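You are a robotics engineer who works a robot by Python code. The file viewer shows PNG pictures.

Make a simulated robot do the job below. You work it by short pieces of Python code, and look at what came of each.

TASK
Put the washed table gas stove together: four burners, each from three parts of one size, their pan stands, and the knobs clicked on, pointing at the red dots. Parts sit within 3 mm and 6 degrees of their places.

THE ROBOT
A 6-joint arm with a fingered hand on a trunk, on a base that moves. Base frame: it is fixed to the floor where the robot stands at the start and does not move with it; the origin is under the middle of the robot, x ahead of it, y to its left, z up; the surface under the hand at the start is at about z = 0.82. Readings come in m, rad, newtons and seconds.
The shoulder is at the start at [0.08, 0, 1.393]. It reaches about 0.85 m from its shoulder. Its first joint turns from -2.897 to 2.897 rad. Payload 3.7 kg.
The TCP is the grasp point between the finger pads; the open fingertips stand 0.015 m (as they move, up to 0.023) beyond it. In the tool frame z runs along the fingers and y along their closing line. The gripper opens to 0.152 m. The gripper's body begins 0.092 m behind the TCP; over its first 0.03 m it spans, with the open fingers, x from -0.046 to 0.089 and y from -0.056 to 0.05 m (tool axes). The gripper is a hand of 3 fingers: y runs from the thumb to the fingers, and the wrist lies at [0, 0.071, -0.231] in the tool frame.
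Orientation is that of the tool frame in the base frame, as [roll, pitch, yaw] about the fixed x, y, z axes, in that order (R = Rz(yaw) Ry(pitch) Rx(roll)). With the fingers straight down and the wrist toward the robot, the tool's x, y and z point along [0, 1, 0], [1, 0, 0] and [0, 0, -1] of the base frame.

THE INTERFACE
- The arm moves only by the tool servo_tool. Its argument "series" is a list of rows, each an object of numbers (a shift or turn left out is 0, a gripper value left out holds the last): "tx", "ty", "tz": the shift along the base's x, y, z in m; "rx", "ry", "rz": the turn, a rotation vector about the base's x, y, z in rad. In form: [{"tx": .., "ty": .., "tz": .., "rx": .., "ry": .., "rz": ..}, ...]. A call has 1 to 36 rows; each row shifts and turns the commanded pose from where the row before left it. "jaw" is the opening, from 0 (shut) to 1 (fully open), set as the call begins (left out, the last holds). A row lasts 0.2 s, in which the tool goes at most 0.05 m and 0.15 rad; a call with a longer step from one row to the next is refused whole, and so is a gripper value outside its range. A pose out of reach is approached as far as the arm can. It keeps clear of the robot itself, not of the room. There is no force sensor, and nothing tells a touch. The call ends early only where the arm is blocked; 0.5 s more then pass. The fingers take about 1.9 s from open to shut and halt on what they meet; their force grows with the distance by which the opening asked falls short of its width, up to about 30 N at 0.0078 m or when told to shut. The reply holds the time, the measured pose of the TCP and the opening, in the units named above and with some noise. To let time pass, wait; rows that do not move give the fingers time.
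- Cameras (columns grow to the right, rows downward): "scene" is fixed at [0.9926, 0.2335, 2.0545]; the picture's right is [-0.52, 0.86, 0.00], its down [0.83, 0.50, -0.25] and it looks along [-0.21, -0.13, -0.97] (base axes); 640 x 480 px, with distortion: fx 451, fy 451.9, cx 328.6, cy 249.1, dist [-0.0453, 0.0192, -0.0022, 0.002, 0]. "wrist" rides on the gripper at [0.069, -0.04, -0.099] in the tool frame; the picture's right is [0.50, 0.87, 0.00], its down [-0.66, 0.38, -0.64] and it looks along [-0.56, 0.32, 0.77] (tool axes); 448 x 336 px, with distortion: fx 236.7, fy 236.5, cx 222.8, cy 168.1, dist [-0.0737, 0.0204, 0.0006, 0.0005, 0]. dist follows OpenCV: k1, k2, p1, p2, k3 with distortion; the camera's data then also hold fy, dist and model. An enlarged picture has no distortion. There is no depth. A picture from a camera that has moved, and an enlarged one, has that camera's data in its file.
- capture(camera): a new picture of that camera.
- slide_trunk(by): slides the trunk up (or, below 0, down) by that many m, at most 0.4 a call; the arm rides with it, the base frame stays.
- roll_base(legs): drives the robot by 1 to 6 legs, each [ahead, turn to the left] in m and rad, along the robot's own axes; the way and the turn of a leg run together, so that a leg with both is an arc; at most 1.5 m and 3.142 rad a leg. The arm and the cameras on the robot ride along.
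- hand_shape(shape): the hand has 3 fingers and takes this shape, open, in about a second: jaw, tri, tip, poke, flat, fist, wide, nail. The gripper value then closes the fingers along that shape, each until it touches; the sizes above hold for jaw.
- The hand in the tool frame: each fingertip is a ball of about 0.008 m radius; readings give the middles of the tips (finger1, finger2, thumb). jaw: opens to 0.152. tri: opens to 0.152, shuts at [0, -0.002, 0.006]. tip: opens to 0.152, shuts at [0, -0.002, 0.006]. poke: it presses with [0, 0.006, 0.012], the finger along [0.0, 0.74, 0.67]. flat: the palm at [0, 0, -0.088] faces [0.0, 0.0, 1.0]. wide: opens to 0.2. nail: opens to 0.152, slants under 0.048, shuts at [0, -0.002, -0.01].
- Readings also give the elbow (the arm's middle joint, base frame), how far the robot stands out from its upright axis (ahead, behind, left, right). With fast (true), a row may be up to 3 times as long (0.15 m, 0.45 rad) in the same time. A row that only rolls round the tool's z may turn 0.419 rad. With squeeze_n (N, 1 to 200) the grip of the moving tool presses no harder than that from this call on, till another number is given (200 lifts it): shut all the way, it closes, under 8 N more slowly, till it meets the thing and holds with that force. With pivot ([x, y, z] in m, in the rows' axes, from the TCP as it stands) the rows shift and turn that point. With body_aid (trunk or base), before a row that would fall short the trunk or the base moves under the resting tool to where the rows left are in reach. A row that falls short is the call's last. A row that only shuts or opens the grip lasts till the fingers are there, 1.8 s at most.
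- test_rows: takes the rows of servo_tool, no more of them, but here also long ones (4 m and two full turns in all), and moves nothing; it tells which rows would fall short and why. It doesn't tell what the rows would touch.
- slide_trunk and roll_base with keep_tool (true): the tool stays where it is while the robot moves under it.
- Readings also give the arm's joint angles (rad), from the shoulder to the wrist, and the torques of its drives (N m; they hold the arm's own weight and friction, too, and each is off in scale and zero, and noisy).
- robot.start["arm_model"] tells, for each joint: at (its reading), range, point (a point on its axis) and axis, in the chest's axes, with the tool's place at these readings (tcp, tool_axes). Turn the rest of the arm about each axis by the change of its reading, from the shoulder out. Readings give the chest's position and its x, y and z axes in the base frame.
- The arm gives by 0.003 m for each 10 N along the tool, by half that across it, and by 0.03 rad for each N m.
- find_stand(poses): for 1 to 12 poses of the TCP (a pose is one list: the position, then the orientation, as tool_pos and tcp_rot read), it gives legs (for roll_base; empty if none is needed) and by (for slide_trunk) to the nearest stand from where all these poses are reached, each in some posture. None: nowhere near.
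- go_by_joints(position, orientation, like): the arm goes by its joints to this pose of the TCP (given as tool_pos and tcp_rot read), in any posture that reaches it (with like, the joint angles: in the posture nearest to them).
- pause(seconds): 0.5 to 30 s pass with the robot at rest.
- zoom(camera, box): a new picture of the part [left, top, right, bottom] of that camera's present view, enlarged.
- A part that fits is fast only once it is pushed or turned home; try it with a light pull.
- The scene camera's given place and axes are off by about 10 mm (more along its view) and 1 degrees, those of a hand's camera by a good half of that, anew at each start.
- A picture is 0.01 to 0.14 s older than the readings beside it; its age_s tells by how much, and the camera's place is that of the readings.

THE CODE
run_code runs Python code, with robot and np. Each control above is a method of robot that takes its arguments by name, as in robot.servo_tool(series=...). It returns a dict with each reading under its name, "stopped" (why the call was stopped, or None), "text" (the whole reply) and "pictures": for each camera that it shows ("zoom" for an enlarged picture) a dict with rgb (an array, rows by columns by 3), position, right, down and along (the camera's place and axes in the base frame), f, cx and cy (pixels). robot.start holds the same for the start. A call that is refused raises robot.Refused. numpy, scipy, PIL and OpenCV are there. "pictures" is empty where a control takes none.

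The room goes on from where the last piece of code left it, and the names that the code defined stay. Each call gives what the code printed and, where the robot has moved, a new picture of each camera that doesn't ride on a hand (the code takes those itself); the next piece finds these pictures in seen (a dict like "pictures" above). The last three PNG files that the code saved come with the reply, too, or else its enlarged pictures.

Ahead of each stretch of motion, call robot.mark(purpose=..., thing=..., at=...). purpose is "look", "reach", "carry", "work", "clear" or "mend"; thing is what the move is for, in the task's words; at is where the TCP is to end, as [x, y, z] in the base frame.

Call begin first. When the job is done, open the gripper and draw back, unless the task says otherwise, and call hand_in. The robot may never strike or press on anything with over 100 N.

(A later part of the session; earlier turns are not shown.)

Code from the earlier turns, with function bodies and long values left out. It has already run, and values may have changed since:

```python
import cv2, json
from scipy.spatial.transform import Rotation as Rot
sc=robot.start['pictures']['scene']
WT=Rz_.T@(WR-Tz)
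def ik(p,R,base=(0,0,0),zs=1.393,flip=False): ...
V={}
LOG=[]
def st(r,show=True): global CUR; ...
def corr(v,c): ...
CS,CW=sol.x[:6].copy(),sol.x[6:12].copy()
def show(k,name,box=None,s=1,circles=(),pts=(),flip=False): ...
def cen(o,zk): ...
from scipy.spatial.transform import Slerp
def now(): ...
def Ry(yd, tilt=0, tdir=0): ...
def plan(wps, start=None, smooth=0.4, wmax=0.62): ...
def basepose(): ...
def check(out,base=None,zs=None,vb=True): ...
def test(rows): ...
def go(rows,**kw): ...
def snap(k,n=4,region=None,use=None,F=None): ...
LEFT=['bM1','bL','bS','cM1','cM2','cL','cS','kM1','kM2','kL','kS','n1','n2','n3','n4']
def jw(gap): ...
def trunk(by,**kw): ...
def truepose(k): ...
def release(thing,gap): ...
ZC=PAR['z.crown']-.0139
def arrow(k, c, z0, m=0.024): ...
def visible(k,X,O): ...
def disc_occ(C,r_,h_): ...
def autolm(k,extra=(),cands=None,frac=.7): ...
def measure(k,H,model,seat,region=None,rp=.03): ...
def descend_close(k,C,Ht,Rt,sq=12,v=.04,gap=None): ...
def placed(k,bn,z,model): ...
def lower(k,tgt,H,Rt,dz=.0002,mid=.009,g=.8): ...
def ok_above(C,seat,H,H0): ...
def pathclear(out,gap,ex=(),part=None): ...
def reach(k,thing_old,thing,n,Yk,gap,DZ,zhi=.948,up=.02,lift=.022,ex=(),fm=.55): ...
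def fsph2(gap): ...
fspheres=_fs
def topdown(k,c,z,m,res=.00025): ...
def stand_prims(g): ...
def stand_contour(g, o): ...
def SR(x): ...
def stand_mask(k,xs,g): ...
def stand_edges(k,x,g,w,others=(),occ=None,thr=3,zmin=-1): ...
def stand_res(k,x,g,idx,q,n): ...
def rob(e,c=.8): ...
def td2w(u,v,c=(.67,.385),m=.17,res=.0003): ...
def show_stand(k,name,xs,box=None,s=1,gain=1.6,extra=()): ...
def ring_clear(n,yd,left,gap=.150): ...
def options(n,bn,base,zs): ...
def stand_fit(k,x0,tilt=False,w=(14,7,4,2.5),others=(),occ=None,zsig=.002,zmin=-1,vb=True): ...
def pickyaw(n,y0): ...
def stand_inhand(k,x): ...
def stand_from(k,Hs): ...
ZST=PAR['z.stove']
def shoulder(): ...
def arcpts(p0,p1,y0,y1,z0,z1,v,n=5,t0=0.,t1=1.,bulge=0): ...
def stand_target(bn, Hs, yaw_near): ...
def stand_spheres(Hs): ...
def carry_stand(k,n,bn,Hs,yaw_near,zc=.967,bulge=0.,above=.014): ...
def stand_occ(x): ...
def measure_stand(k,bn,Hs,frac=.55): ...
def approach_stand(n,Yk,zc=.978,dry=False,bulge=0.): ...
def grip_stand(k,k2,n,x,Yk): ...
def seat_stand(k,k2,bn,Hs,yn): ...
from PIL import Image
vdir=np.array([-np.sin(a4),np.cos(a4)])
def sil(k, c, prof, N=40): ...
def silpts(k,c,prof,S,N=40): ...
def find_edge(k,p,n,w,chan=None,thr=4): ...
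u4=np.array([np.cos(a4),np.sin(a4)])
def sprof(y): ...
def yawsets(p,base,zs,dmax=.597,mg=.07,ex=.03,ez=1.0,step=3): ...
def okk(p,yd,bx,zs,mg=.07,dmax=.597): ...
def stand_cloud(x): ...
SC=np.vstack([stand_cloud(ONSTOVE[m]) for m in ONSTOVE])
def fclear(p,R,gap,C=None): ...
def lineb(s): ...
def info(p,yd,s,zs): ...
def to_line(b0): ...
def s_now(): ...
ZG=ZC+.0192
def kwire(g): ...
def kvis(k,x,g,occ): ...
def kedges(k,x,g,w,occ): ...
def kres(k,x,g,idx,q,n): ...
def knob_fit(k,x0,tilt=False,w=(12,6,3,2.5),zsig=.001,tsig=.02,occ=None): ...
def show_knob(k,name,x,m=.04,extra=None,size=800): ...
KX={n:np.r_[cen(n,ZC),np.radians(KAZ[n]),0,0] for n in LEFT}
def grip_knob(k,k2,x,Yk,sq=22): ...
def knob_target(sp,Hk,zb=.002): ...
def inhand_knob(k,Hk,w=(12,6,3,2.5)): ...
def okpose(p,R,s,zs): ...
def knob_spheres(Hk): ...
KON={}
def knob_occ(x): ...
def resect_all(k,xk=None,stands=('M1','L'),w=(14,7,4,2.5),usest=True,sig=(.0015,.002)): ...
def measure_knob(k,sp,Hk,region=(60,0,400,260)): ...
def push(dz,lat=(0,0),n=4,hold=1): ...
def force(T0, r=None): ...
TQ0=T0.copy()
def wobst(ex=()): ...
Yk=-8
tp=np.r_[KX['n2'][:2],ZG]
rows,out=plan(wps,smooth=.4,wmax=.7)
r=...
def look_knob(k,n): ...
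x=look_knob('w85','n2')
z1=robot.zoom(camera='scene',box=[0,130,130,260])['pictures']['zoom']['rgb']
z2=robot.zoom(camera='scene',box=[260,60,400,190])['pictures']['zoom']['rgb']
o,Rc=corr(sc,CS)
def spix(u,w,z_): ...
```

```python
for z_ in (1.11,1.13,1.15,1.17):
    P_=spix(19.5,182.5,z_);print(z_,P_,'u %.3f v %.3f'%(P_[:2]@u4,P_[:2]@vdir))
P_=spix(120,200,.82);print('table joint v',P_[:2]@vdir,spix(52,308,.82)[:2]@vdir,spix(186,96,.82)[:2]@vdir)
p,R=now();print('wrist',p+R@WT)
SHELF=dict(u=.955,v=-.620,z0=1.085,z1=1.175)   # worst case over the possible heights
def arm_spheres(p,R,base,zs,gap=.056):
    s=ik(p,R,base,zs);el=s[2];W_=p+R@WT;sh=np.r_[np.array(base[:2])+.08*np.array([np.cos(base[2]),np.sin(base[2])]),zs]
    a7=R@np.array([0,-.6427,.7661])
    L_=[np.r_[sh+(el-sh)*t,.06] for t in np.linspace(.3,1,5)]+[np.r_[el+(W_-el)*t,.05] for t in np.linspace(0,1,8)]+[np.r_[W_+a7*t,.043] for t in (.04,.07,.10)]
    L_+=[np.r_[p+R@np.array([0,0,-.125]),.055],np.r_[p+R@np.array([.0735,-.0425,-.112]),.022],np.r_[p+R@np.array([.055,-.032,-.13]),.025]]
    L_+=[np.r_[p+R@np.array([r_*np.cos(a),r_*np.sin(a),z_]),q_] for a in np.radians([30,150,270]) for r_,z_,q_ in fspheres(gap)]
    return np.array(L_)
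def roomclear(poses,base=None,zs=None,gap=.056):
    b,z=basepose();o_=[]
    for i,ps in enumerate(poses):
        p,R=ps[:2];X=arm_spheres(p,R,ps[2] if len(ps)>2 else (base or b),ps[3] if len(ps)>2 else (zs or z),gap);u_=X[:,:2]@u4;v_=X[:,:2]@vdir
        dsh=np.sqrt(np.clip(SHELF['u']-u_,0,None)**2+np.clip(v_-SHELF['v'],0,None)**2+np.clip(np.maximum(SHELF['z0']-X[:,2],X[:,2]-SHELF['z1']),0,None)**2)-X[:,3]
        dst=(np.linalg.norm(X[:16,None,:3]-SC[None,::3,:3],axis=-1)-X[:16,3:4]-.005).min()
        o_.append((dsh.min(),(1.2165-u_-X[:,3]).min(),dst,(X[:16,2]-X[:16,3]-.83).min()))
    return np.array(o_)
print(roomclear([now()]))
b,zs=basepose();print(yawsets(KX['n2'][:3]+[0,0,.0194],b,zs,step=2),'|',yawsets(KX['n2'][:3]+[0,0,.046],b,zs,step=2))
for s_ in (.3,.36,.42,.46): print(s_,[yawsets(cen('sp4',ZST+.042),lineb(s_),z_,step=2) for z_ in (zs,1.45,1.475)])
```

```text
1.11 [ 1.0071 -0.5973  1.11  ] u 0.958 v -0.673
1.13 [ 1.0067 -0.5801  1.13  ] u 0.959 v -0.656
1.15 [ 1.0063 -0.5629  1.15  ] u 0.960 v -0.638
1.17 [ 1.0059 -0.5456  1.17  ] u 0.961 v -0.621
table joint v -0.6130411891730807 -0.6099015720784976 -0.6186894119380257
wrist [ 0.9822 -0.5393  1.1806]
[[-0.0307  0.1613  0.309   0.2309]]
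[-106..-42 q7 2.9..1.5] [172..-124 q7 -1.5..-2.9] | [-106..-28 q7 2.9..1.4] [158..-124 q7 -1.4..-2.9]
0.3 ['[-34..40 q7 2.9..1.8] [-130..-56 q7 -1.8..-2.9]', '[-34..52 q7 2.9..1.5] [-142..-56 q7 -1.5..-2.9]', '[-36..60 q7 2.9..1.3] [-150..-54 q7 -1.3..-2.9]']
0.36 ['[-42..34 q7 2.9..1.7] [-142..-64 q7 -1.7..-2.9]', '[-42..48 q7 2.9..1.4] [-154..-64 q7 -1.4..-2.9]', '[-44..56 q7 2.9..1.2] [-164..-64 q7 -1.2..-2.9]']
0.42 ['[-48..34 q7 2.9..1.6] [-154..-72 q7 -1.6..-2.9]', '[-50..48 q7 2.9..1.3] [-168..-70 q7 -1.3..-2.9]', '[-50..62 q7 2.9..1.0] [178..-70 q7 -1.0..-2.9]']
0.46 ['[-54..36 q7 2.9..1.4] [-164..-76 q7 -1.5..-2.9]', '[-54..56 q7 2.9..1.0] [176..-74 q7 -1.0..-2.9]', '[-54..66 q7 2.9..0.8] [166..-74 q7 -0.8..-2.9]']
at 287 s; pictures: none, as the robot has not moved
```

```python
from scipy.interpolate import PchipInterpolator
from scipy.ndimage import gaussian_filter1d, maximum_filter1d
def torows(out):
    rows=[]
    for (a,Ra),(b_,Rb) in zip(out[:-1],out[1:]):
        d=b_-a;w=Rot.from_matrix(Rb@Ra.T).as_rotvec();rows.append(dict(tx=float(d[0]),ty=float(d[1]),tz=float(d[2]),rx=float(w[0]),ry=float(w[1]),rz=float(w[2])))
    return rows
b,zs=basepose();p,R=now();Yk=233;xn=KX['n2'].copy();xn[:2]=(x[:2]+xn[:2])/2
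W0=p+R@WT;pe=np.r_[xn[:2],ZG+.026];W1=pe+Ry(Yk)@WT;print(W0,W1)
N_=34;t=np.arange(N_+1)
Wp=PchipInterpolator([0,2,5,12,22,29,N_],np.array([W0,W0+[-.008,.018,.003],[.968,-.465,1.175],[.995,-.41,1.135],[.985,-.405,1.125],[.945,-.42,1.118],W1]))(t)
spd=np.r_[.15,.45,.8,np.ones(N_-6),.8,.5,.2];yw=-7.8+(Yk+7.8)*np.r_[0,np.cumsum(spd)]/spd.sum()
azw=np.degrees(np.arctan2(*(Wp[:,:2]-shoulder())[:,::-1].T));tl=np.zeros(N_+1)
for i in range(1,N_):
    for tt in np.arange(0,50,.5):
        Ri=Ry(yw[i],tt,azw[i]);s=ik(Wp[i]-Ri@WT,Ri,b,zs)
        if s[0][5]>-1.9: tl[i]=tt;break
tl=gaussian_filter1d(maximum_filter1d(tl,3),1.5,mode='constant');tl[0]=tl[-1]=0
out=[(Wp[i]-Ry(yw[i],tl[i],azw[i])@WT,Ry(yw[i],tl[i],azw[i])) for i in t];out[0]=(p,R);rows=torows(out);RC=roomclear(out)
for i,(a_,b_) in enumerate(out):
    s=ik(a_,b_,b,zs);print(i,a_.round(3),'yaw %.0f tilt %.1f'%(yw[i],tl[i]),s[0][[0,1,3,4,5,6]].round(2),'d %.3f'%s[3],RC[i].round(3),'rot %.3f'%(np.linalg.norm([rows[min(i,N_-1)][c] for c in('rx','ry','rz')])))
print(pathclear(out,.056));test(rows)
```

```text
[ 0.9822 -0.5393  1.1806] [ 0.9333 -0.4295  1.1016]
0 [ 0.991 -0.469  0.95 ] yaw -8 tilt 0.0 [ 0.14  0.82  0.82  0.66 -1.89  1.28] d 0.582 [-0.031  0.161  0.309  0.231] rot 0.143
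1 [ 1.014 -0.479  0.95 ] yaw -7 tilt 8.1 [ 0.14  0.78  0.9   0.65 -1.82  1.21] d 0.574 [-0.023  0.153  0.297  0.23 ] rot 0.099
2 [ 1.022 -0.477  0.951] yaw -3 tilt 12.5 [ 0.12  0.74  0.98  0.63 -1.82  1.15] d 0.566 [-0.014  0.155  0.284  0.229] rot 0.134
3 [ 1.028 -0.467  0.951] yaw 3 tilt 17.1 [ 0.1   0.7   1.06  0.6  -1.83  1.06] d 0.557 [0.    0.16  0.267 0.226] rot 0.151
4 [ 1.032 -0.452  0.948] yaw 11 tilt 21.1 [ 0.06  0.65  1.14  0.56 -1.85  0.95] d 0.547 [0.02  0.168 0.249 0.22 ] rot 0.144
5 [ 1.034 -0.44   0.944] yaw 19 tilt 24.0 [ 0.03  0.62  1.19  0.51 -1.87  0.84] d 0.541 [0.036 0.165 0.237 0.214] rot 0.138
6 [ 1.035 -0.433  0.939] yaw 26 tilt 25.9 [ 0.01  0.6   1.2   0.45 -1.89  0.71] d 0.540 [0.046 0.163 0.23  0.207] rot 0.135
7 [ 1.036 -0.427  0.932] yaw 34 tilt 26.9 [-0.02  0.6   1.18  0.38 -1.9   0.59] d 0.542 [0.056 0.162 0.226 0.198] rot 0.134
8 [ 1.036 -0.421  0.923] yaw 42 tilt 27.3 [-0.04  0.6   1.15  0.31 -1.9   0.47] d 0.546 [0.064 0.161 0.224 0.19 ] rot 0.134
9 [ 1.037 -0.417  0.914] yaw 50 tilt 27.3 [-0.06  0.61  1.11  0.24 -1.9   0.35] d 0.551 [0.072 0.162 0.223 0.181] rot 0.134
10 [ 1.036 -0.416  0.907] yaw 58 tilt 27.1 [-0.08  0.62  1.06  0.16 -1.89  0.23] d 0.557 [0.078 0.164 0.224 0.174] rot 0.135
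11 [ 1.035 -0.418  0.901] yaw 65 tilt 26.7 [-0.09  0.63  1.03  0.07 -1.88  0.11] d 0.561 [0.083 0.169 0.224 0.168] rot 0.136
12 [ 1.03  -0.423  0.897] yaw 73 tilt 26.0 [-0.1   0.63  1.01 -0.02 -1.88 -0.02] d 0.563 [0.085 0.176 0.225 0.165] rot 0.137
13 [ 1.025 -0.431  0.895] yaw 81 tilt 25.2 [-0.1   0.63  1.   -0.11 -1.89 -0.15] d 0.564 [0.086 0.186 0.224 0.164] rot 0.137
14 [ 1.019 -0.438  0.894] yaw 89 tilt 24.2 [-0.1   0.63  1.   -0.2  -1.88 -0.29] d 0.564 [0.087 0.197 0.223 0.164] rot 0.138
15 [ 1.013 -0.445  0.893] yaw 97 tilt 22.7 [-0.1   0.63  1.   -0.28 -1.87 -0.42] d 0.564 [0.086 0.207 0.223 0.165] rot 0.140
16 [ 1.006 -0.451  0.893] yaw 104 tilt 20.8 [-0.1   0.62  1.01 -0.37 -1.87 -0.56] d 0.563 [0.081 0.207 0.222 0.166] rot 0.144
17 [ 0.998 -0.456  0.893] yaw 112 tilt 18.1 [-0.1   0.62  1.01 -0.45 -1.86 -0.7 ] d 0.563 [0.076 0.208 0.22  0.168] rot 0.148
18 [ 0.988 -0.46   0.893] yaw 120 tilt 14.8 [-0.1   0.61  1.02 -0.52 -1.85 -0.85] d 0.562 [0.071 0.209 0.219 0.17 ] rot 0.151
19 [ 0.977 -0.463  0.894] yaw 128 tilt 11.1 [-0.1   0.61  1.02 -0.58 -1.83 -1.01] d 0.561 [0.067 0.211 0.218 0.172] rot 0.152
20 [ 0.967 -0.465  0.894] yaw 136 tilt 7.2 [-0.1   0.6   1.03 -0.63 -1.81 -1.17] d 0.560 [0.063 0.212 0.216 0.174] rot 0.148
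21 [ 0.96  -0.467  0.894] yaw 143 tilt 3.9 [-0.1   0.6   1.04 -0.67 -1.78 -1.31] d 0.560 [0.06  0.214 0.215 0.175] rot 0.141
22 [ 0.957 -0.469  0.894] yaw 151 tilt 1.6 [-0.1   0.59  1.05 -0.69 -1.72 -1.45] d 0.559 [0.056 0.215 0.213 0.175] rot 0.137
23 [ 0.959 -0.472  0.893] yaw 159 tilt 0.5 [-0.1   0.58  1.06 -0.7  -1.65 -1.57] d 0.557 [0.052 0.219 0.211 0.174] rot 0.136
24 [ 0.961 -0.476  0.893] yaw 167 tilt 0.1 [-0.09  0.56  1.09 -0.69 -1.58 -1.69] d 0.553 [0.049 0.221 0.208 0.174] rot 0.136
25 [ 0.963 -0.48   0.892] yaw 175 tilt 0.0 [-0.08  0.54  1.13 -0.68 -1.5  -1.81] d 0.549 [0.046 0.221 0.204 0.173] rot 0.136
26 [ 0.966 -0.483  0.891] yaw 182 tilt 0.0 [-0.07  0.52  1.16 -0.65 -1.42 -1.94] d 0.544 [0.044 0.222 0.2   0.172] rot 0.136
27 [ 0.968 -0.485  0.89 ] yaw 190 tilt 0.0 [-0.06  0.5   1.2  -0.61 -1.34 -2.07] d 0.540 [0.042 0.224 0.197 0.171] rot 0.136
28 [ 0.971 -0.485  0.889] yaw 198 tilt 0.0 [-0.05  0.48  1.22 -0.55 -1.27 -2.2 ] d 0.536 [0.041 0.227 0.195 0.17 ] rot 0.136
29 [ 0.976 -0.484  0.887] yaw 206 tilt 0.0 [-0.04  0.47  1.23 -0.49 -1.2  -2.33] d 0.534 [0.041 0.226 0.194 0.168] rot 0.136
30 [ 0.981 -0.481  0.885] yaw 214 tilt 0.0 [-0.03  0.46  1.24 -0.42 -1.13 -2.47] d 0.534 [0.043 0.22  0.193 0.166] rot 0.136
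31 [ 0.986 -0.477  0.883] yaw 221 tilt 0.0 [-0.03  0.46  1.24 -0.33 -1.08 -2.61] d 0.534 [0.046 0.215 0.192 0.164] rot 0.109
32 [ 0.989 -0.473  0.879] yaw 228 tilt 0.0 [-0.02  0.45  1.24 -0.26 -1.03 -2.73] d 0.534 [0.05  0.211 0.192 0.16 ] rot 0.068
33 [ 0.99  -0.472  0.875] yaw 231 tilt 0.0 [-0.02  0.45  1.23 -0.21 -1.01 -2.81] d 0.535 [0.053 0.207 0.192 0.156] rot 0.027
34 [ 0.99  -0.472  0.871] yaw 233 tilt 0.0 [-0.01  0.45  1.21 -0.19 -0.98 -2.85] d 0.537 [0.056 0.206 0.192 0.152] rot 0.027
(0.0107, 'n2')
TEST every row is in reach
fingertips at the last pose, as now bent (base frame): [[0.955, -0.487, 0.864], [0.993, -0.437, 0.864], [1.017, -0.495, 0.864]]
at 287 s; pictures: scene
```

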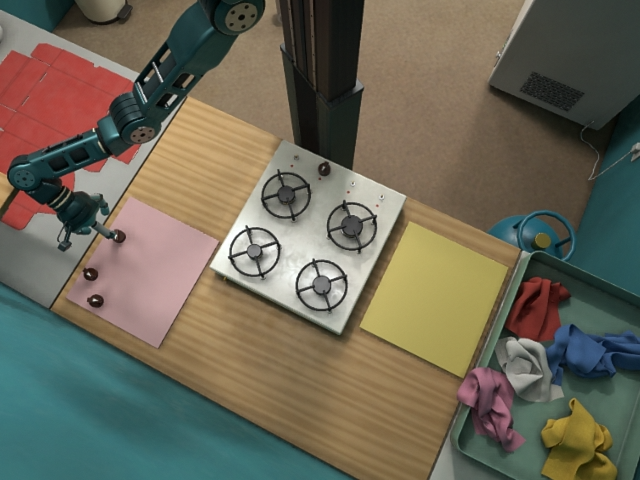

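```python
N_=36;t=np.arange(N_+1)
Wp=PchipInterpolator([0,1,2,3,6,13,23,31,N_],np.array([W0,W0+[-.001,.006,.002],W0+[-.002,.018,.003],W0+[-.002,.035,.001],[.982,-.455,1.168],[.998,-.41,1.141],[.987,-.405,1.131],[.945,-.42,1.122],W1]))(t)
spd=np.r_[0,0,.3,.55,.8,np.ones(N_-8),.9,.6,.25];spd[17:23]=.95;yw=-7.8+(Yk+7.8)*np.r_[0,np.cumsum(spd)]/spd.sum()
azw=np.degrees(np.arctan2(*(Wp[:,:2]-shoulder())[:,::-1].T));tl=np.zeros(N_+1)
for i in range(1,N_):
    for tt in np.arange(0,50,.25):
        Ri=Ry(yw[i],tt,azw[i]);s=ik(Wp[i]-Ri@WT,Ri,b,zs)
        if s[0][5]>-1.9: tl[i]=tt;break
tl2=gaussian_filter1d(tl,1.5,mode='constant');tl[8:]=tl2[8:]+.3*(tl2[8:]>3);tl[-1]=0
out=[(Wp[i]-Ry(yw[i],tl[i],azw[i])@WT,Ry(yw[i],tl[i],azw[i])) for i in t];out[0]=(p,R);rows=torows(out);RC=roomclear(out)
rot=np.array([np.linalg.norm([r_[c] for c in('rx','ry','rz')]) for r_ in rows]);print(tl.round(1),rot.round(3),RC[:,0].round(3));check(out);pc=pathclear(out[:-2],.056);print(pc);t_=test(rows)
if rot.max()<.1495 and 'every row' in t_['text'] and (np.diff(RC[:8,0])>0).all() and RC[8:,0].min()>.03 and pc[0]>.012:
    robot.mark(purpose='mend',thing='knob',at=[float(a_) for a_ in np.r_[xn[:2],ZG]]);r=go(rows);print(r['joint torques'])
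    if not r['stopped']: x=look_knob('w87','n2')
```

```text
[ 0.   0.2  1.5  3.8  6.8 10.5 14.8 18.2 20.5 22.6 24.1 25.1 25.6 25.8 25.5 24.7 23.4 21.5 19.  15.9 12.3  8.5  5.   2.1  0.7  0.2  0.   0.   0.   0.   0.
  0.   0.   0.   0.   0.   0. ] [0.006 0.022 0.056 0.091 0.126 0.154 0.148 0.14  0.139 0.137 0.135 0.135 0.135 0.135 0.136 0.137 0.139 0.135 0.139 0.143 0.145 0.142 0.138 0.137 0.135 0.135
 0.135 0.135 0.135 0.135 0.135 0.135 0.135 0.122 0.081 0.034] [-0.031 -0.027 -0.018 -0.004  0.012  0.029  0.042  0.051  0.059  0.067  0.074  0.079  0.083  0.085  0.086  0.086  0.087  0.084  0.079  0.074  0.07   0.067
  0.064  0.06   0.056  0.051  0.047  0.044  0.042  0.04   0.039  0.039  0.041  0.044  0.049  0.053  0.056]
rows 36 unreach [] min margin 0.10 dmax 0.582 elbow zmin 1.113 elbow ahead min 0.259 max dq 0.15 q end [-0.0104  0.446   0.      1.2132 -0.1884 -0.9841 -2.8469]
(0.0181, 'n2')
TEST every row is in reach
fingertips at the last pose, as now bent (base frame): [[0.955, -0.487, 0.864], [0.993, -0.436, 0.863], [1.018, -0.495, 0.864]]
at 287 s; pictures: scene
```

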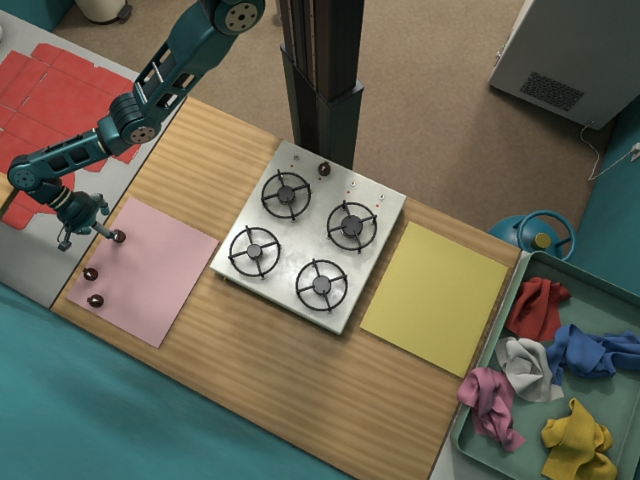

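```python
spd[5]=.85;spd[6]=.95;yw=-7.8+(Yk+7.8)*np.r_[0,np.cumsum(spd)]/spd.sum()
out=[(Wp[i]-Ry(yw[i],tl[i],azw[i])@WT,Ry(yw[i],tl[i],azw[i])) for i in t];out[0]=(p,R);rows=torows(out);RC=roomclear(out)
rot=np.array([np.linalg.norm([r_[c] for c in('rx','ry','rz')]) for r_ in rows]);print(rot.max());check(out);pc=pathclear(out[:-2],.056);print(pc);t_=test(rows)
if rot.max()<.1495 and 'every row' in t_['text'] and (np.diff(RC[:8,0])>0).all() and RC[8:,0].min()>.03 and pc[0]>.012:
    robot.mark(purpose='mend',thing='knob',at=[float(a_) for a_ in np.r_[xn[:2],ZG]]);r=go(rows);print(r['joint torques'])
    if not r['stopped']: x=look_knob('w87','n2')
```

```text
0.14544721902804042
rows 36 unreach [] min margin 0.10 dmax 0.582 elbow zmin 1.113 elbow ahead min 0.259 max dq 0.15 q end [-0.0104  0.446   0.      1.2132 -0.1884 -0.9841 -2.8469]
(0.0181, 'n2')
TEST every row is in reach
fingertips at the last pose, as now bent (base frame): [[0.955, -0.487, 0.864], [0.993, -0.437, 0.863], [1.018, -0.496, 0.863]]
t 295.0 tcp [ 0.9901 -0.4745  0.8715] rpy [ 179.97    0.02 -127.23] read [0.9878, -0.4733, 0.8704] gap 0.0575 chest z 1.4054 q [-0.009, 0.442, 0.0, 1.216, -0.19, -0.986, -2.843] stopped None
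[0.56, 14.53, 0.83, 6.07, -0.04, 0.56, 0.07]
 knob [0.98897, -0.47261, 0.82617] ang [36.4 -0.  -0. ] n 106 mad 0.21 inl 1.00
 moved vs map mm [-0.4 -0.3  0.3] tcp [ 0.9901 -0.4745  0.8715]
at 295 s; pictures: scene, a.png
```

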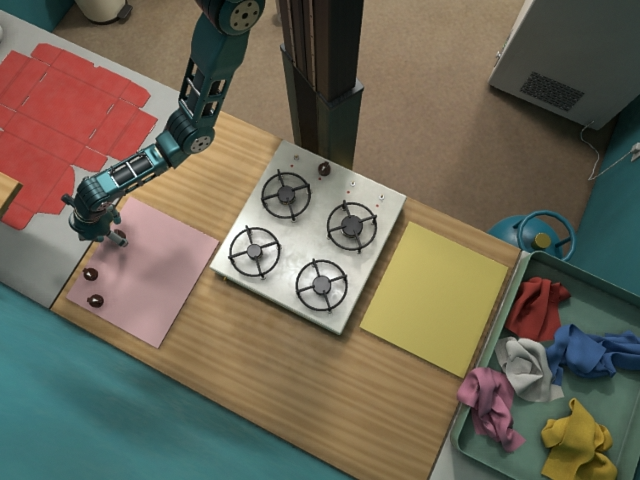

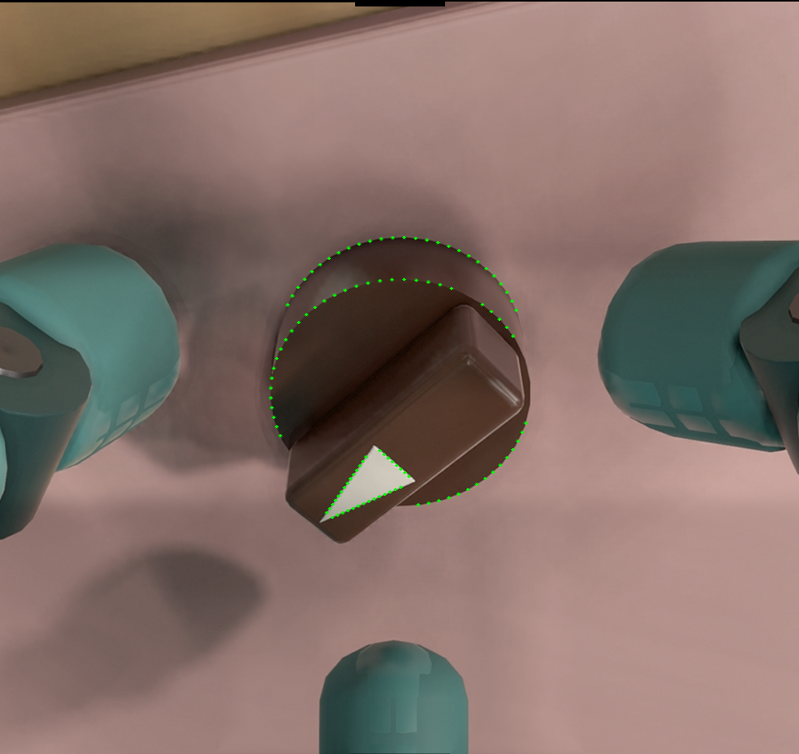

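```python
robot.mark(purpose='reach',thing='knob',at=[float(a_) for a_ in np.r_[x[:2],ZG]])
x,Hk=grip_knob('w87','w88',x,233)
tp,Rt,y1=knob_target('sp4',Hk);print(tp,y1,'finger clear',fclear(tp,Rt,.03),fclear(tp,Rt,.05))
for s_,z_ in ((.36,1.475),(.38,1.475),(.40,1.475),(.42,1.475),(.44,1.45),(.46,1.45),(.46,1.405),(.48,1.405)): print(okpose(tp-[0,0,.005],Rt,s_,z_),'|',okpose(tp+[0,0,.022],Rt,s_,z_),'|',okpose(tp+[0,0,.075],Rt,s_,z_))
```

```text
rows 5 unreach [] min margin 0.15 dmax 0.550 elbow zmin 1.112 elbow ahead min 0.258 max dq 0.03 q end [-0.0072  0.4485  0.      1.1149 -0.1996 -0.8896 -2.8278]
t 296.3 tcp [ 0.9877 -0.4733  0.8455] rpy [ 179.96    0.05 -126.81] read [0.9872, -0.4721, 0.8438] gap 0.0576 chest z 1.4069 q [-0.009, 0.445, 0.0, 1.112, -0.199, -0.885, -2.829] stopped None
[-0.01, 14.82, 0.68, 5.23, -0.1, 0.51, 0.17]
t 298.3 tcp [ 0.9883 -0.4717  0.8447] rpy [ 179.85    0.09 -126.82] read [0.9874, -0.4719, 0.8433] gap 0.0326 chest z 1.4068 q [-0.009, 0.443, 0.0, 1.112, -0.197, -0.883, -2.829] stopped None
[[0.0174, 0.0103, 0.0051], [-0.0184, 0.0113, 0.0048], [0.0005, -0.024, 0.005]] [0.35, 14.96, 0.74, 6.22, -0.19, 0.51, 0.07]
 knob [0.99034, -0.47144, 0.82672] ang [32.86  0.73  1.04] n 76 mad 0.23 inl 1.00
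[-0.0014 -0.0015  0.018 ] tilt in hand [-0.12 -1.12]
[0.5114 0.1213 0.8978] -155.27398442197764 finger clear 0.029216217990723107 0.027431773245287783
s 0.36 zs 1.475: mg 0.22 d 0.545 q6 -1.79 q7 -1.24 elbow z 1.17 | s 0.36 zs 1.475: mg 0.13 d 0.528 q6 -1.87 q7 -1.31 elbow z 1.17 | s 0.36 zs 1.475: mg -0.01 d 0.497 q6 -2.02 q7 -1.45 elbow z 1.17
s 0.38 zs 1.475: mg 0.26 d 0.550 q6 -1.75 q7 -1.26 elbow z 1.17 | s 0.38 zs 1.475: mg 0.17 d 0.533 q6 -1.83 q7 -1.34 elbow z 1.17 | s 0.38 zs 1.475: mg 0.02 d 0.503 q6 -1.98 q7 -1.48 elbow z 1.17
s 0.40 zs 1.475: mg 0.30 d 0.556 q6 -1.70 q7 -1.29 elbow z 1.18 | s 0.40 zs 1.475: mg 0.21 d 0.540 q6 -1.79 q7 -1.36 elbow z 1.18 | s 0.40 zs 1.475: mg 0.06 d 0.509 q6 -1.94 q7 -1.50 elbow z 1.18
s 0.42 zs 1.475: mg 0.35 d 0.563 q6 -1.66 q7 -1.30 elbow z 1.18 | s 0.42 zs 1.475: mg 0.26 d 0.546 q6 -1.75 q7 -1.38 elbow z 1.18 | s 0.42 zs 1.475: mg 0.10 d 0.517 q6 -1.90 q7 -1.52 elbow z 1.18
s 0.44 zs 1.450: mg 0.31 d 0.555 q6 -1.70 q7 -1.39 elbow z 1.16 | s 0.44 zs 1.450: mg 0.22 d 0.540 q6 -1.78 q7 -1.46 elbow z 1.16 | s 0.44 zs 1.450: mg 0.08 d 0.512 q6 -1.93 q7 -1.60 elbow z 1.16
s 0.46 zs 1.450: mg 0.36 d 0.563 q6 -1.65 q7 -1.40 elbow z 1.17 | s 0.46 zs 1.450: mg 0.27 d 0.548 q6 -1.74 q7 -1.47 elbow z 1.17 | s 0.46 zs 1.450: mg 0.12 d 0.521 q6 -1.88 q7 -1.61 elbow z 1.17
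s 0.46 zs 1.405: mg 0.22 d 0.538 q6 -1.79 q7 -1.52 elbow z 1.12 | s 0.46 zs 1.405: mg 0.14 d 0.525 q6 -1.86 q7 -1.59 elbow z 1.12 | s 0.46 zs 1.405: mg 0.01 d 0.501 q6 -1.99 q7 -1.72 elbow z 1.13
s 0.48 zs 1.405: mg 0.26 d 0.547 q6 -1.74 q7 -1.53 elbow z 1.13 | s 0.48 zs 1.405: mg 0.19 d 0.534 q6 -1.82 q7 -1.60 elbow z 1.13 | s 0.48 zs 1.405: mg 0.06 d 0.511 q6 -1.95 q7 -1.73 elbow z 1.14
at 298 s; pictures: scene, a.png
```

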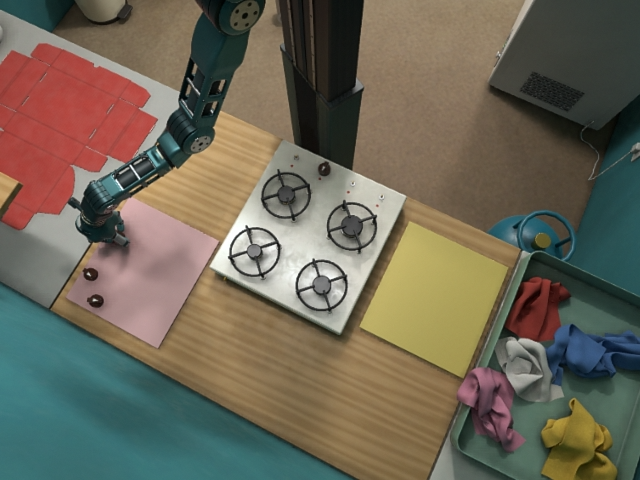

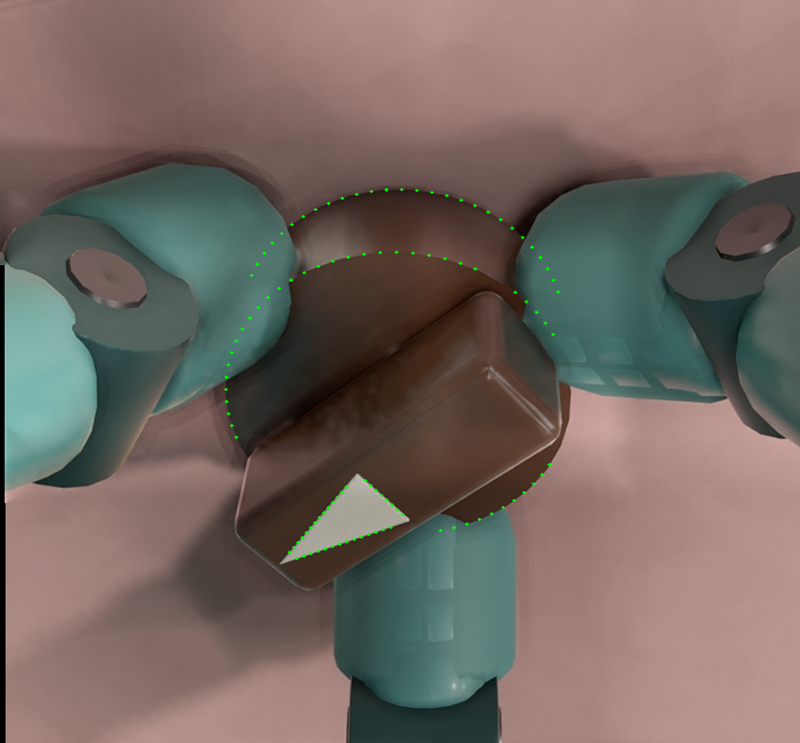

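```python
LEFT.remove('n2');S_PL=.465;back=S_PL-s_now();b,zs=basepose();e_=np.array([np.cos(b[2]),np.sin(b[2]),0])
pc_=np.r_[tp[:2],.976]+back*e_;p,R=now();print(pc_)
wps=[(p+[0,0,.012],None,.06),(p+[-.002,.012,.05],Ry(-128),.14),(np.r_[p[:2]+.4*(pc_-p)[:2]+[.025,0],.965],Ry(-130),.22),(np.r_[p[:2]+.75*(pc_-p)[:2]+[.02,0],.976],Ry(-137),.22),(pc_,Ry(-146),.2)]
rows,out=plan(wps,smooth=.4,wmax=.7);check(out);t_=test(rows);RC=roomclear(out,gap=.033).min(0)
pc=pathclear(out[2:],.033,part=knob_spheres(Hk));pc2=pathclear([(pc_-t*back*e_,Ry(-146)) for t in np.linspace(0,1,12)],.033,part=knob_spheres(Hk));print(RC,pc,pc2)
if 'every row' in t_['text'] and RC.min()>.025 and pc[0]>.012 and pc2[0]>.012:
    robot.mark(purpose='carry',thing='knob',at=[float(a_) for a_ in tp]);r=go(rows)
    if not r['stopped']:
        r=st(robot.roll_base(legs=[[-float(back),0]]));print(basepose(),s_now(),now()[0],tp)
        xk,Hk,er=measure_knob('w89','sp4',Hk,region=(20,0,430,260))
```

```text
[ 0.9362 -0.0637  0.976 ]
rows 15 unreach [] min margin 0.10 dmax 0.552 elbow zmin 1.103 elbow ahead min 0.185 max dq 0.12 q end [-1.0086  0.5088  0.      1.5059 -0.7496 -1.9085 -1.8643]
TEST every row is in reach
fingertips at the last pose, as now bent (base frame): [[0.916, -0.065, 0.97], [0.945, -0.044, 0.97], [0.949, -0.083, 0.97]]
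[0.0457 0.1967 0.1233 0.1257] (0.0256, 'stS') (0.0223, 'stL')
t 301.8 tcp [ 0.9366 -0.0644  0.9769] rpy [-179.7    -0.08 -146.16] read [0.9354, -0.0646, 0.9754] gap 0.0323 chest z 1.4068 q [-1.012, 0.51, 0.0, 1.501, -0.756, -1.909, -1.861] stopped None
t 305.2 pos [0.5114, 0.1199, 0.974] rot [-179.79   -0.29 -146.1 ] gap 0.0325 base [0.0298, -0.039, -0.411] chest z 1.407 q [-1.012, 0.508, 0.0, 1.503, -0.754, -1.909, -1.861] stopped None
((0.03, -0.0425, -0.4104064362640797), 1.407) 0.4623980435313168 [0.5124 0.1203 0.9765] [0.5114 0.1213 0.8978]
 resect w89 shift mm [ 0.89 -0.83 -0.42] rot mrad [-0.04  1.18 -1.44] [('d3', 48, 0.43), ('d4', 48, 0.22), ('La', 29, 0.35), ('Ld', 30, 0.3), ('sp4', 43, 0.5), ('pinsp4', 29, 1.1), ('stL', 101, 0.33)]
 knob [0.51545, 0.11884, 0.95791] ang [13.86  0.69  1.01] n 81 mad 0.24 inl 1.00
 in hand [-1.53 -1.6  18.11] tilt [-0.33 -1.3 ] | knob-spindle mm [ 2.   -1.38 80.09] az err 9.46 | tcp [0.5133 0.1194 0.976 ]
at 305 s; pictures: scene, a.png
```

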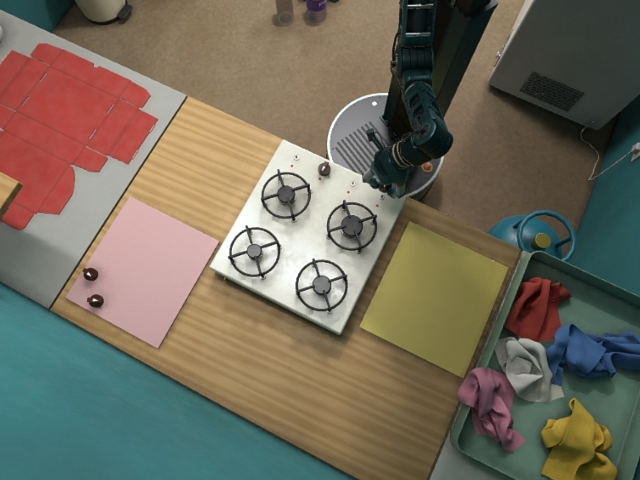

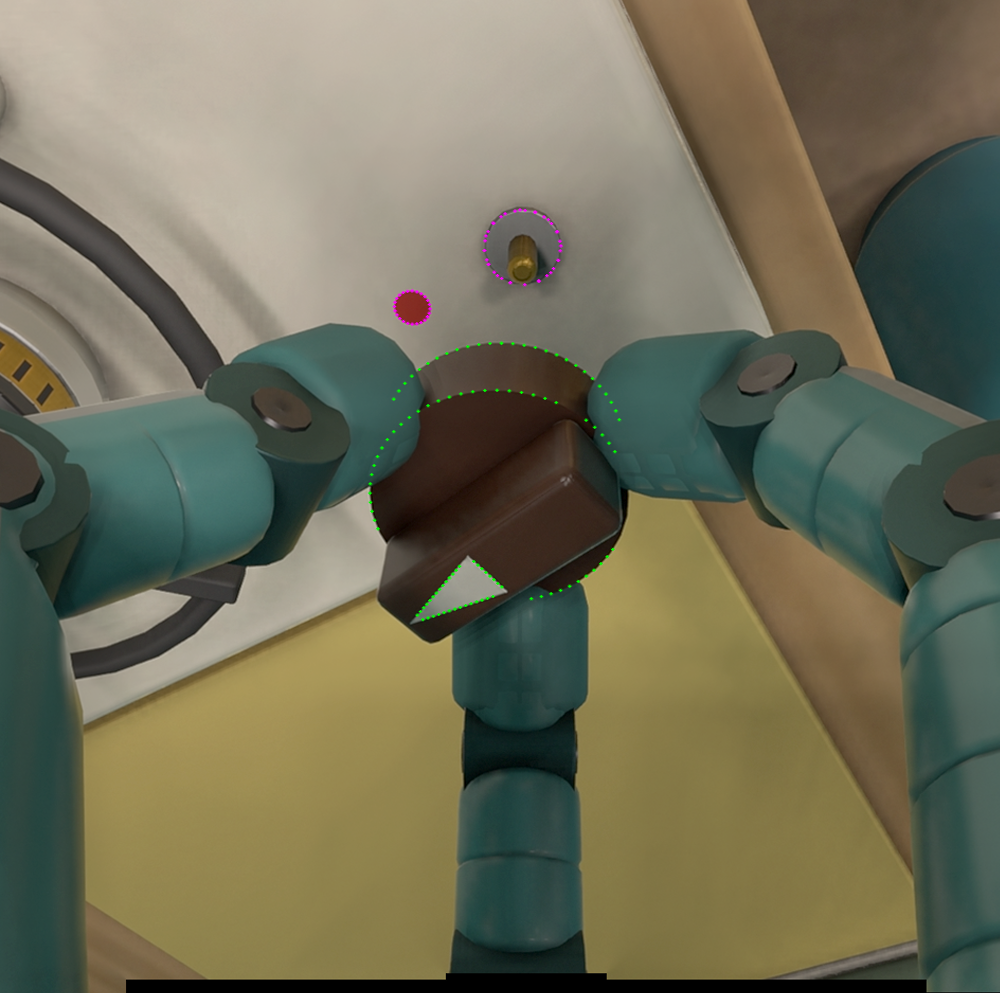

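```python
def hover_knob(k,k2,sp,Hk,gap=.033):
    tp,Rt,y1=knob_target(sp,Hk,.019);p,R=truepose(k);Rm=Slerp([0,1],Rot.from_matrix([R,Rt]))(.7).as_matrix()
    rows,out=plan([(tp+[0,0,.022],Rm,.09),(tp,Rt,.05)],start=(p,R),smooth=.4);check(out);fc=min(fclear(a_,b_,gap) for a_,b_ in out);print('finger clear',fc);t_=test(rows)
    if fc<.003 or 'every row' not in t_['text']: raise RuntimeError('no')
    go(rows);return measure_knob(k2,sp,Hk,region=(20,0,430,260))
xk,Hk,er=hover_knob('w89','w90','sp4',Hk)
show('w90','b.png',s=.6)
```

```text
rows 7 unreach [] min margin 0.10 dmax 0.529 elbow zmin 1.125 elbow ahead min 0.181 max dq 0.08 q end [-1.0242  0.5043  0.      1.2702 -0.7397 -1.8416 -1.564 ]
finger clear 0.034182680357834914
TEST every row is in reach
fingertips at the last pose, as now bent (base frame): [[0.49, 0.124, 0.908], [0.522, 0.14, 0.908], [0.52, 0.101, 0.909]]
t 307.1 tcp [0.5102 0.1238 0.9146] rpy [-178.9    0.6 -155.4] read [0.5111, 0.1224, 0.9138] gap 0.0325 chest z 1.407 q [-1.026, 0.501, 0.0, 1.274, -0.738, -1.84, -1.562] stopped None
 resect w90 shift mm [ 1.36 -2.03  0.03] rot mrad [-0.71 -0.06  0.25] [('d3', 48, 0.43), ('La', 29, 0.31), ('Lb', 27, 0.32), ('sp3', 20, 1.14), ('pinsp3', 45, 0.54), ('stL', 58, 0.46)]
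 knob [0.51401, 0.12071, 0.89637] ang [ 4.39  0.14 -0.61] n 80 mad 0.20 inl 0.99
 in hand [-1.56 -1.59 18.23] tilt [ 0.03 -1.02] | knob-spindle mm [ 0.56  0.49 18.55] az err -0.01 | tcp [0.5116 0.1218 0.9146]
at 307 s; pictures: scene, a.png, b.png
```

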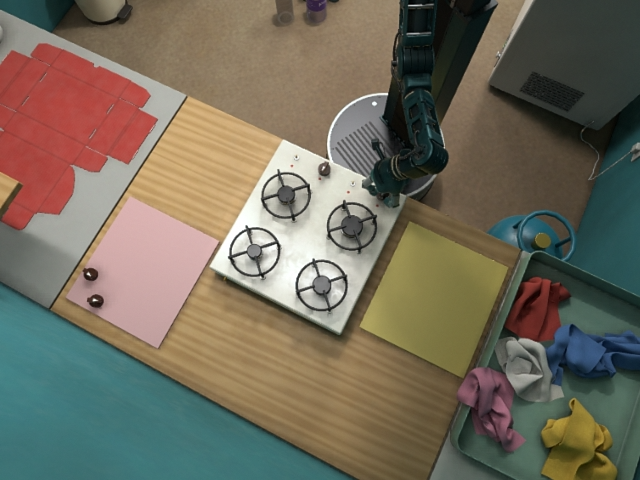

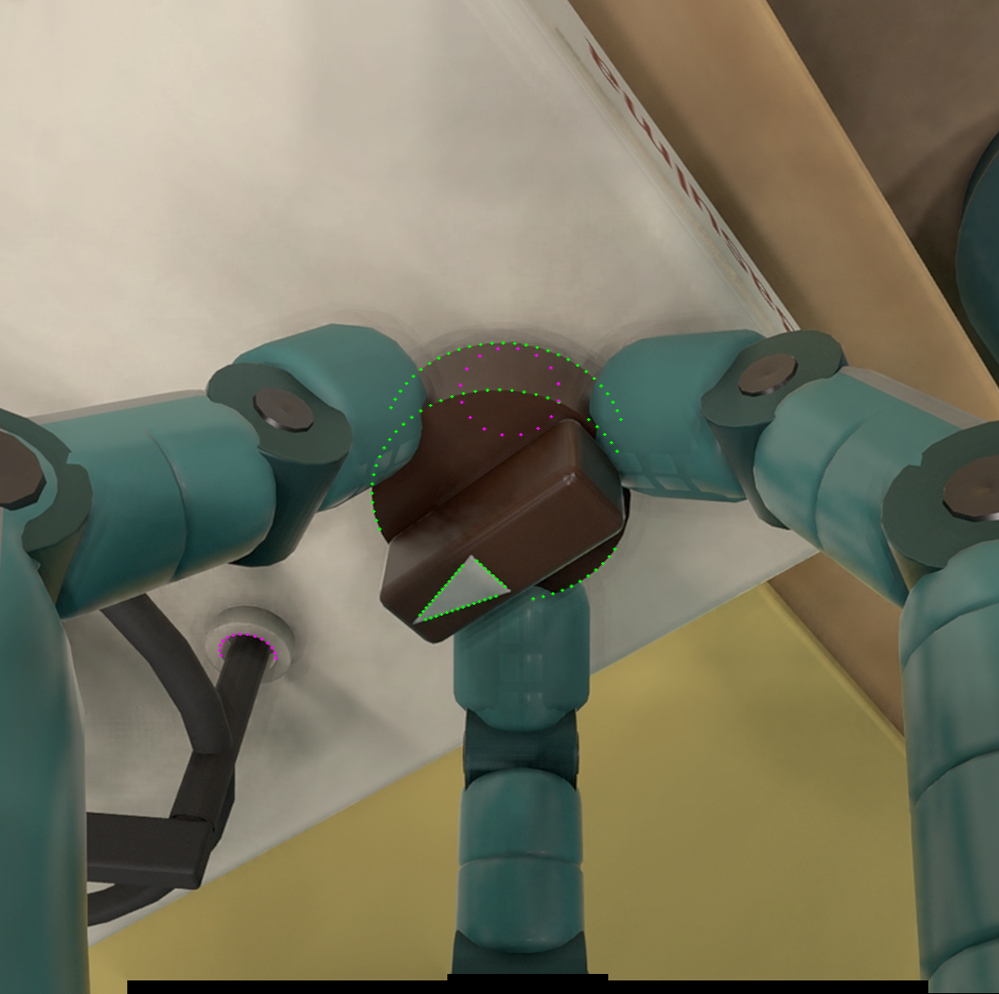

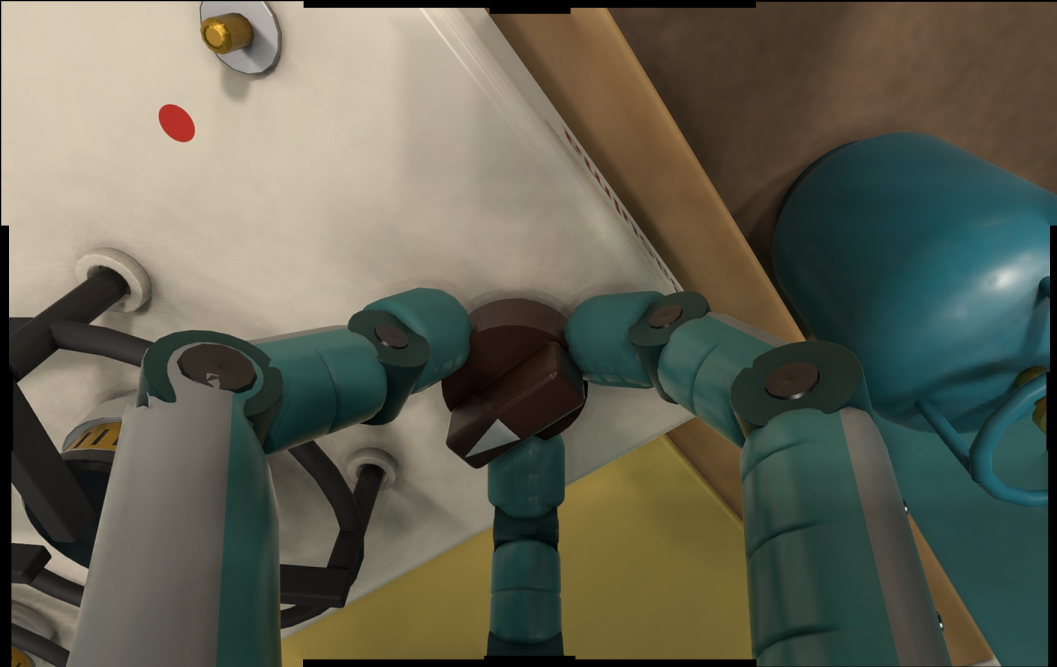

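```python
def slide_knob(k,k2,sp,Hk,g=.6):
    global TQ0
    TQ0=np.array(CUR['joint torques'])
    tp,Rt,y1=knob_target(sp,Hk,.008);p,R=truepose(k);tp[:2]=p[:2]+g*(tp[:2]-p[:2])
    rows,out=plan([(tp+[0,0,.0075],Rt,.014),(tp,None,.02)],start=(p,R),smooth=.2);r=go(rows);F=force(TQ0);print('force',F)
    xk,H2,er=measure_knob(k2,sp,Hk,region=(20,0,430,260));return xk,H2,er,F
def press_knob(k2,sp,Hk,er,over=.0085):
    robot.mark(purpose='work',thing='knob',at=[float(a_) for a_ in knob_target(sp,Hk)[0]])
    r=push(-(er[2]-.002+over),-.5*er[:2],n=5);F=force(TQ0);print('force',F)
    xk,H2,er=measure_knob(k2,sp,(Hk[0]-[0,0,.001],Hk[1]),region=(20,0,430,260));return xk,H2,er,F
xk,Hk,er,F=slide_knob('w90','w91','sp4',Hk)
if er[2]<.0105 and abs(F[2])<5: xk,Hk2,er,F=press_knob('w92','sp4',Hk,er)
```

```text
t 308.4 tcp [0.5102 0.1215 0.9041] rpy [-178.76   -0.2  -155.35] read [0.5092, 0.1221, 0.9032] gap 0.0325 chest z 1.407 q [-1.026, 0.506, 0.0, 1.225, -0.731, -1.817, -1.541] stopped None
force [-0.0214 -0.0697  0.1801]
 resect w91 shift mm [ 0.64 -0.09  0.2 ] rot mrad [ 0.17 -0.1  -0.08] [('d3', 48, 0.47), ('d4', 15, 0.2), ('La', 29, 0.25), ('Lb', 25, 0.18), ('sp3', 23, 1.11), ('pinsp3', 57, 0.74), ('stL', 46, 0.5)]
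 knob [0.51307, 0.12027, 0.88617] ang [ 4.38 -0.21  0.02] n 81 mad 0.23 inl 1.00
 in hand [-1.58 -1.57 18.2 ] tilt [ 0.09 -1.06] | knob-spindle mm [-0.38  0.05  8.34] az err -0.02 | tcp [0.5109 0.1214 0.9043]
t 310.1 tcp [0.5108 0.1225 0.8966] rpy [-178.62    0.19 -155.47] read [0.5093, 0.1231, 0.895] gap 0.0334 chest z 1.407 q [-1.025, 0.511, 0.0, 1.182, -0.728, -1.785, -1.513] stopped None
[0.31, 7.95, 0.94, 1.55, 0.67, 0.54, 0.38] [[0.0174, 0.0103, 0.0051], [-0.0184, 0.0113, 0.0048], [0.0005, -0.024, 0.005]]
force [-1.9529 -1.1183 17.8152]
 resect w92 shift mm [ 0.88 -1.02 -0.01] rot mrad [0.08 1.13 0.77] [('d3', 48, 0.51), ('d4', 29, 0.48), ('La', 30, 0.33), ('Lb', 25, 0.26), ('sp3', 21, 0.93), ('pinsp3', 62, 0.69), ('stL', 36, 0.4)]
 knob [0.51359, 0.12025, 0.87969] ang [ 4.2  -0.01 -0.16] n 81 mad 0.17 inl 0.98
 in hand [-1.36 -1.6  16.89] tilt [ 0.01 -1.27] | knob-spindle mm [0.15 0.03 1.87] az err -0.20 | tcp [0.5115 0.1215 0.8965]
at 310 s; pictures: scene, a.png
```

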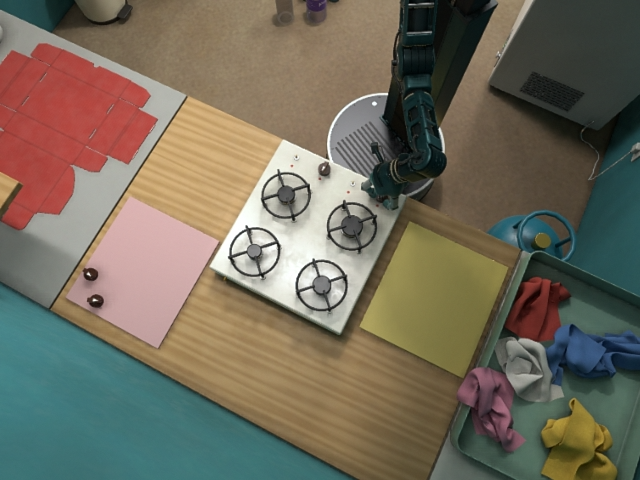

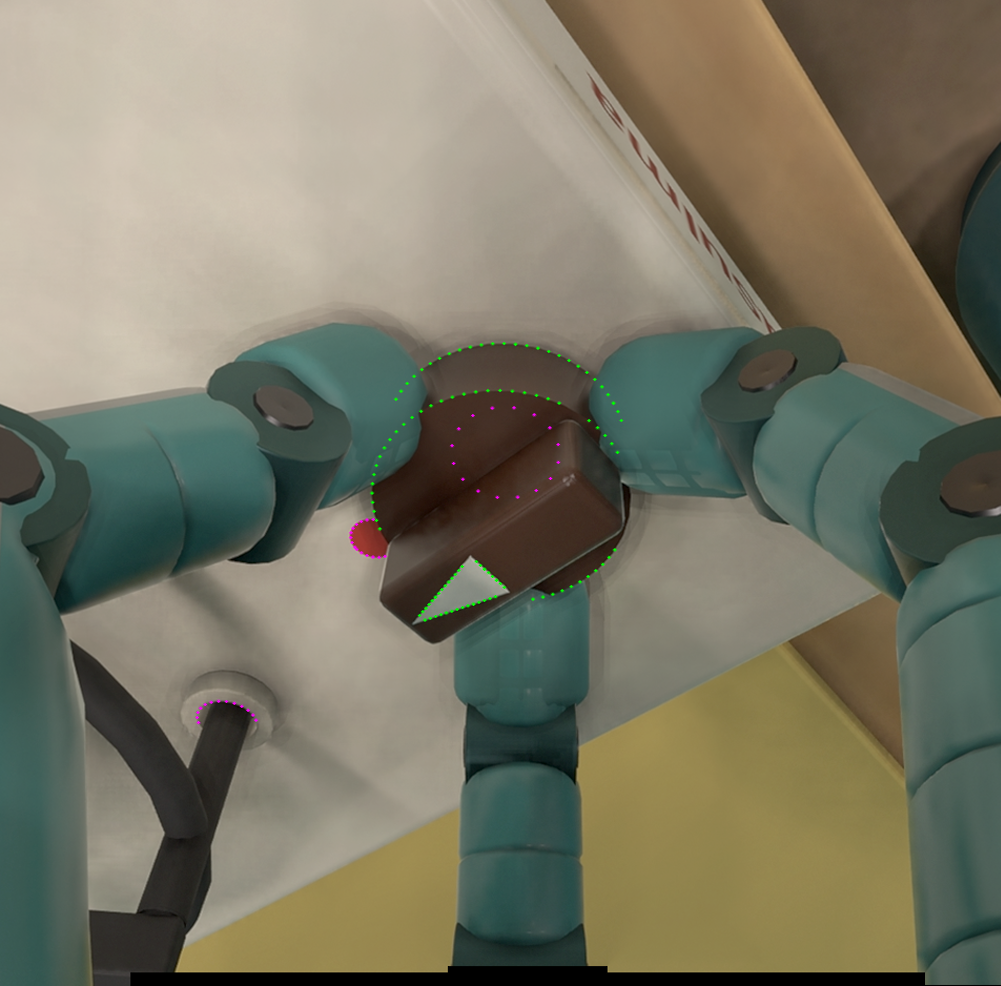

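```python
def pull_knob(k2,sp,Hk,Hk2,over=.0085):
    r=push(over+.0022,n=4);F=force(TQ0);print('force',F)
    xk,H2,er=measure_knob(k2,sp,(Hk[0],Hk2[1]),region=(20,0,430,260));return xk,er,F
xk,er,F=pull_knob('w93','sp4',Hk,Hk2)
if er[2]<.0025 and F[2]<-2.5: KON['sp4']=xk.copy();release('knob',.052)
```

```text
t 311.6 tcp [0.5116 0.121  0.8987] rpy [-178.83   -0.35 -155.32] read [0.5102, 0.1234, 0.8966] gap 0.0328 chest z 1.4065 q [-1.025, 0.506, 0.0, 1.203, -0.726, -1.799, -1.527] stopped None
[0.56, 17.76, 0.71, 5.95, -1.17, 0.0, -0.01] [[0.0174, 0.0103, 0.0051], [-0.0184, 0.0113, 0.0048], [0.0005, -0.024, 0.005]]
force [-0.857   0.0638 -4.8439]
 resect w93 shift mm [-0.22  0.32 -0.76] rot mrad [ 0.43  0.51 -0.71] [('d3', 48, 0.49), ('d4', 26, 0.3), ('La', 29, 0.34), ('Lb', 24, 0.18), ('sp3', 23, 0.87), ('pinsp3', 61, 0.67), ('stL', 37, 0.44)]
 knob [0.51356, 0.12028, 0.87973] ang [ 4.38 -0.01  0.02] n 79 mad 0.23 inl 1.00
 in hand [-1.66 -1.52 18.24] tilt [ 0.34 -1.14] | knob-spindle mm [0.11 0.06 1.9 ] az err -0.02 | tcp [0.5114 0.1213 0.8979]
t 312.9 tcp [0.5116 0.1227 0.901 ] rpy [-178.75   -0.1  -155.38] read [0.5088, 0.1227, 0.899] gap 0.0529 chest z 1.4063 q [-1.025, 0.506, 0.0, 1.21, -0.73, -1.805, -1.531] stopped None
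at 313 s; pictures: scene, a.png
```

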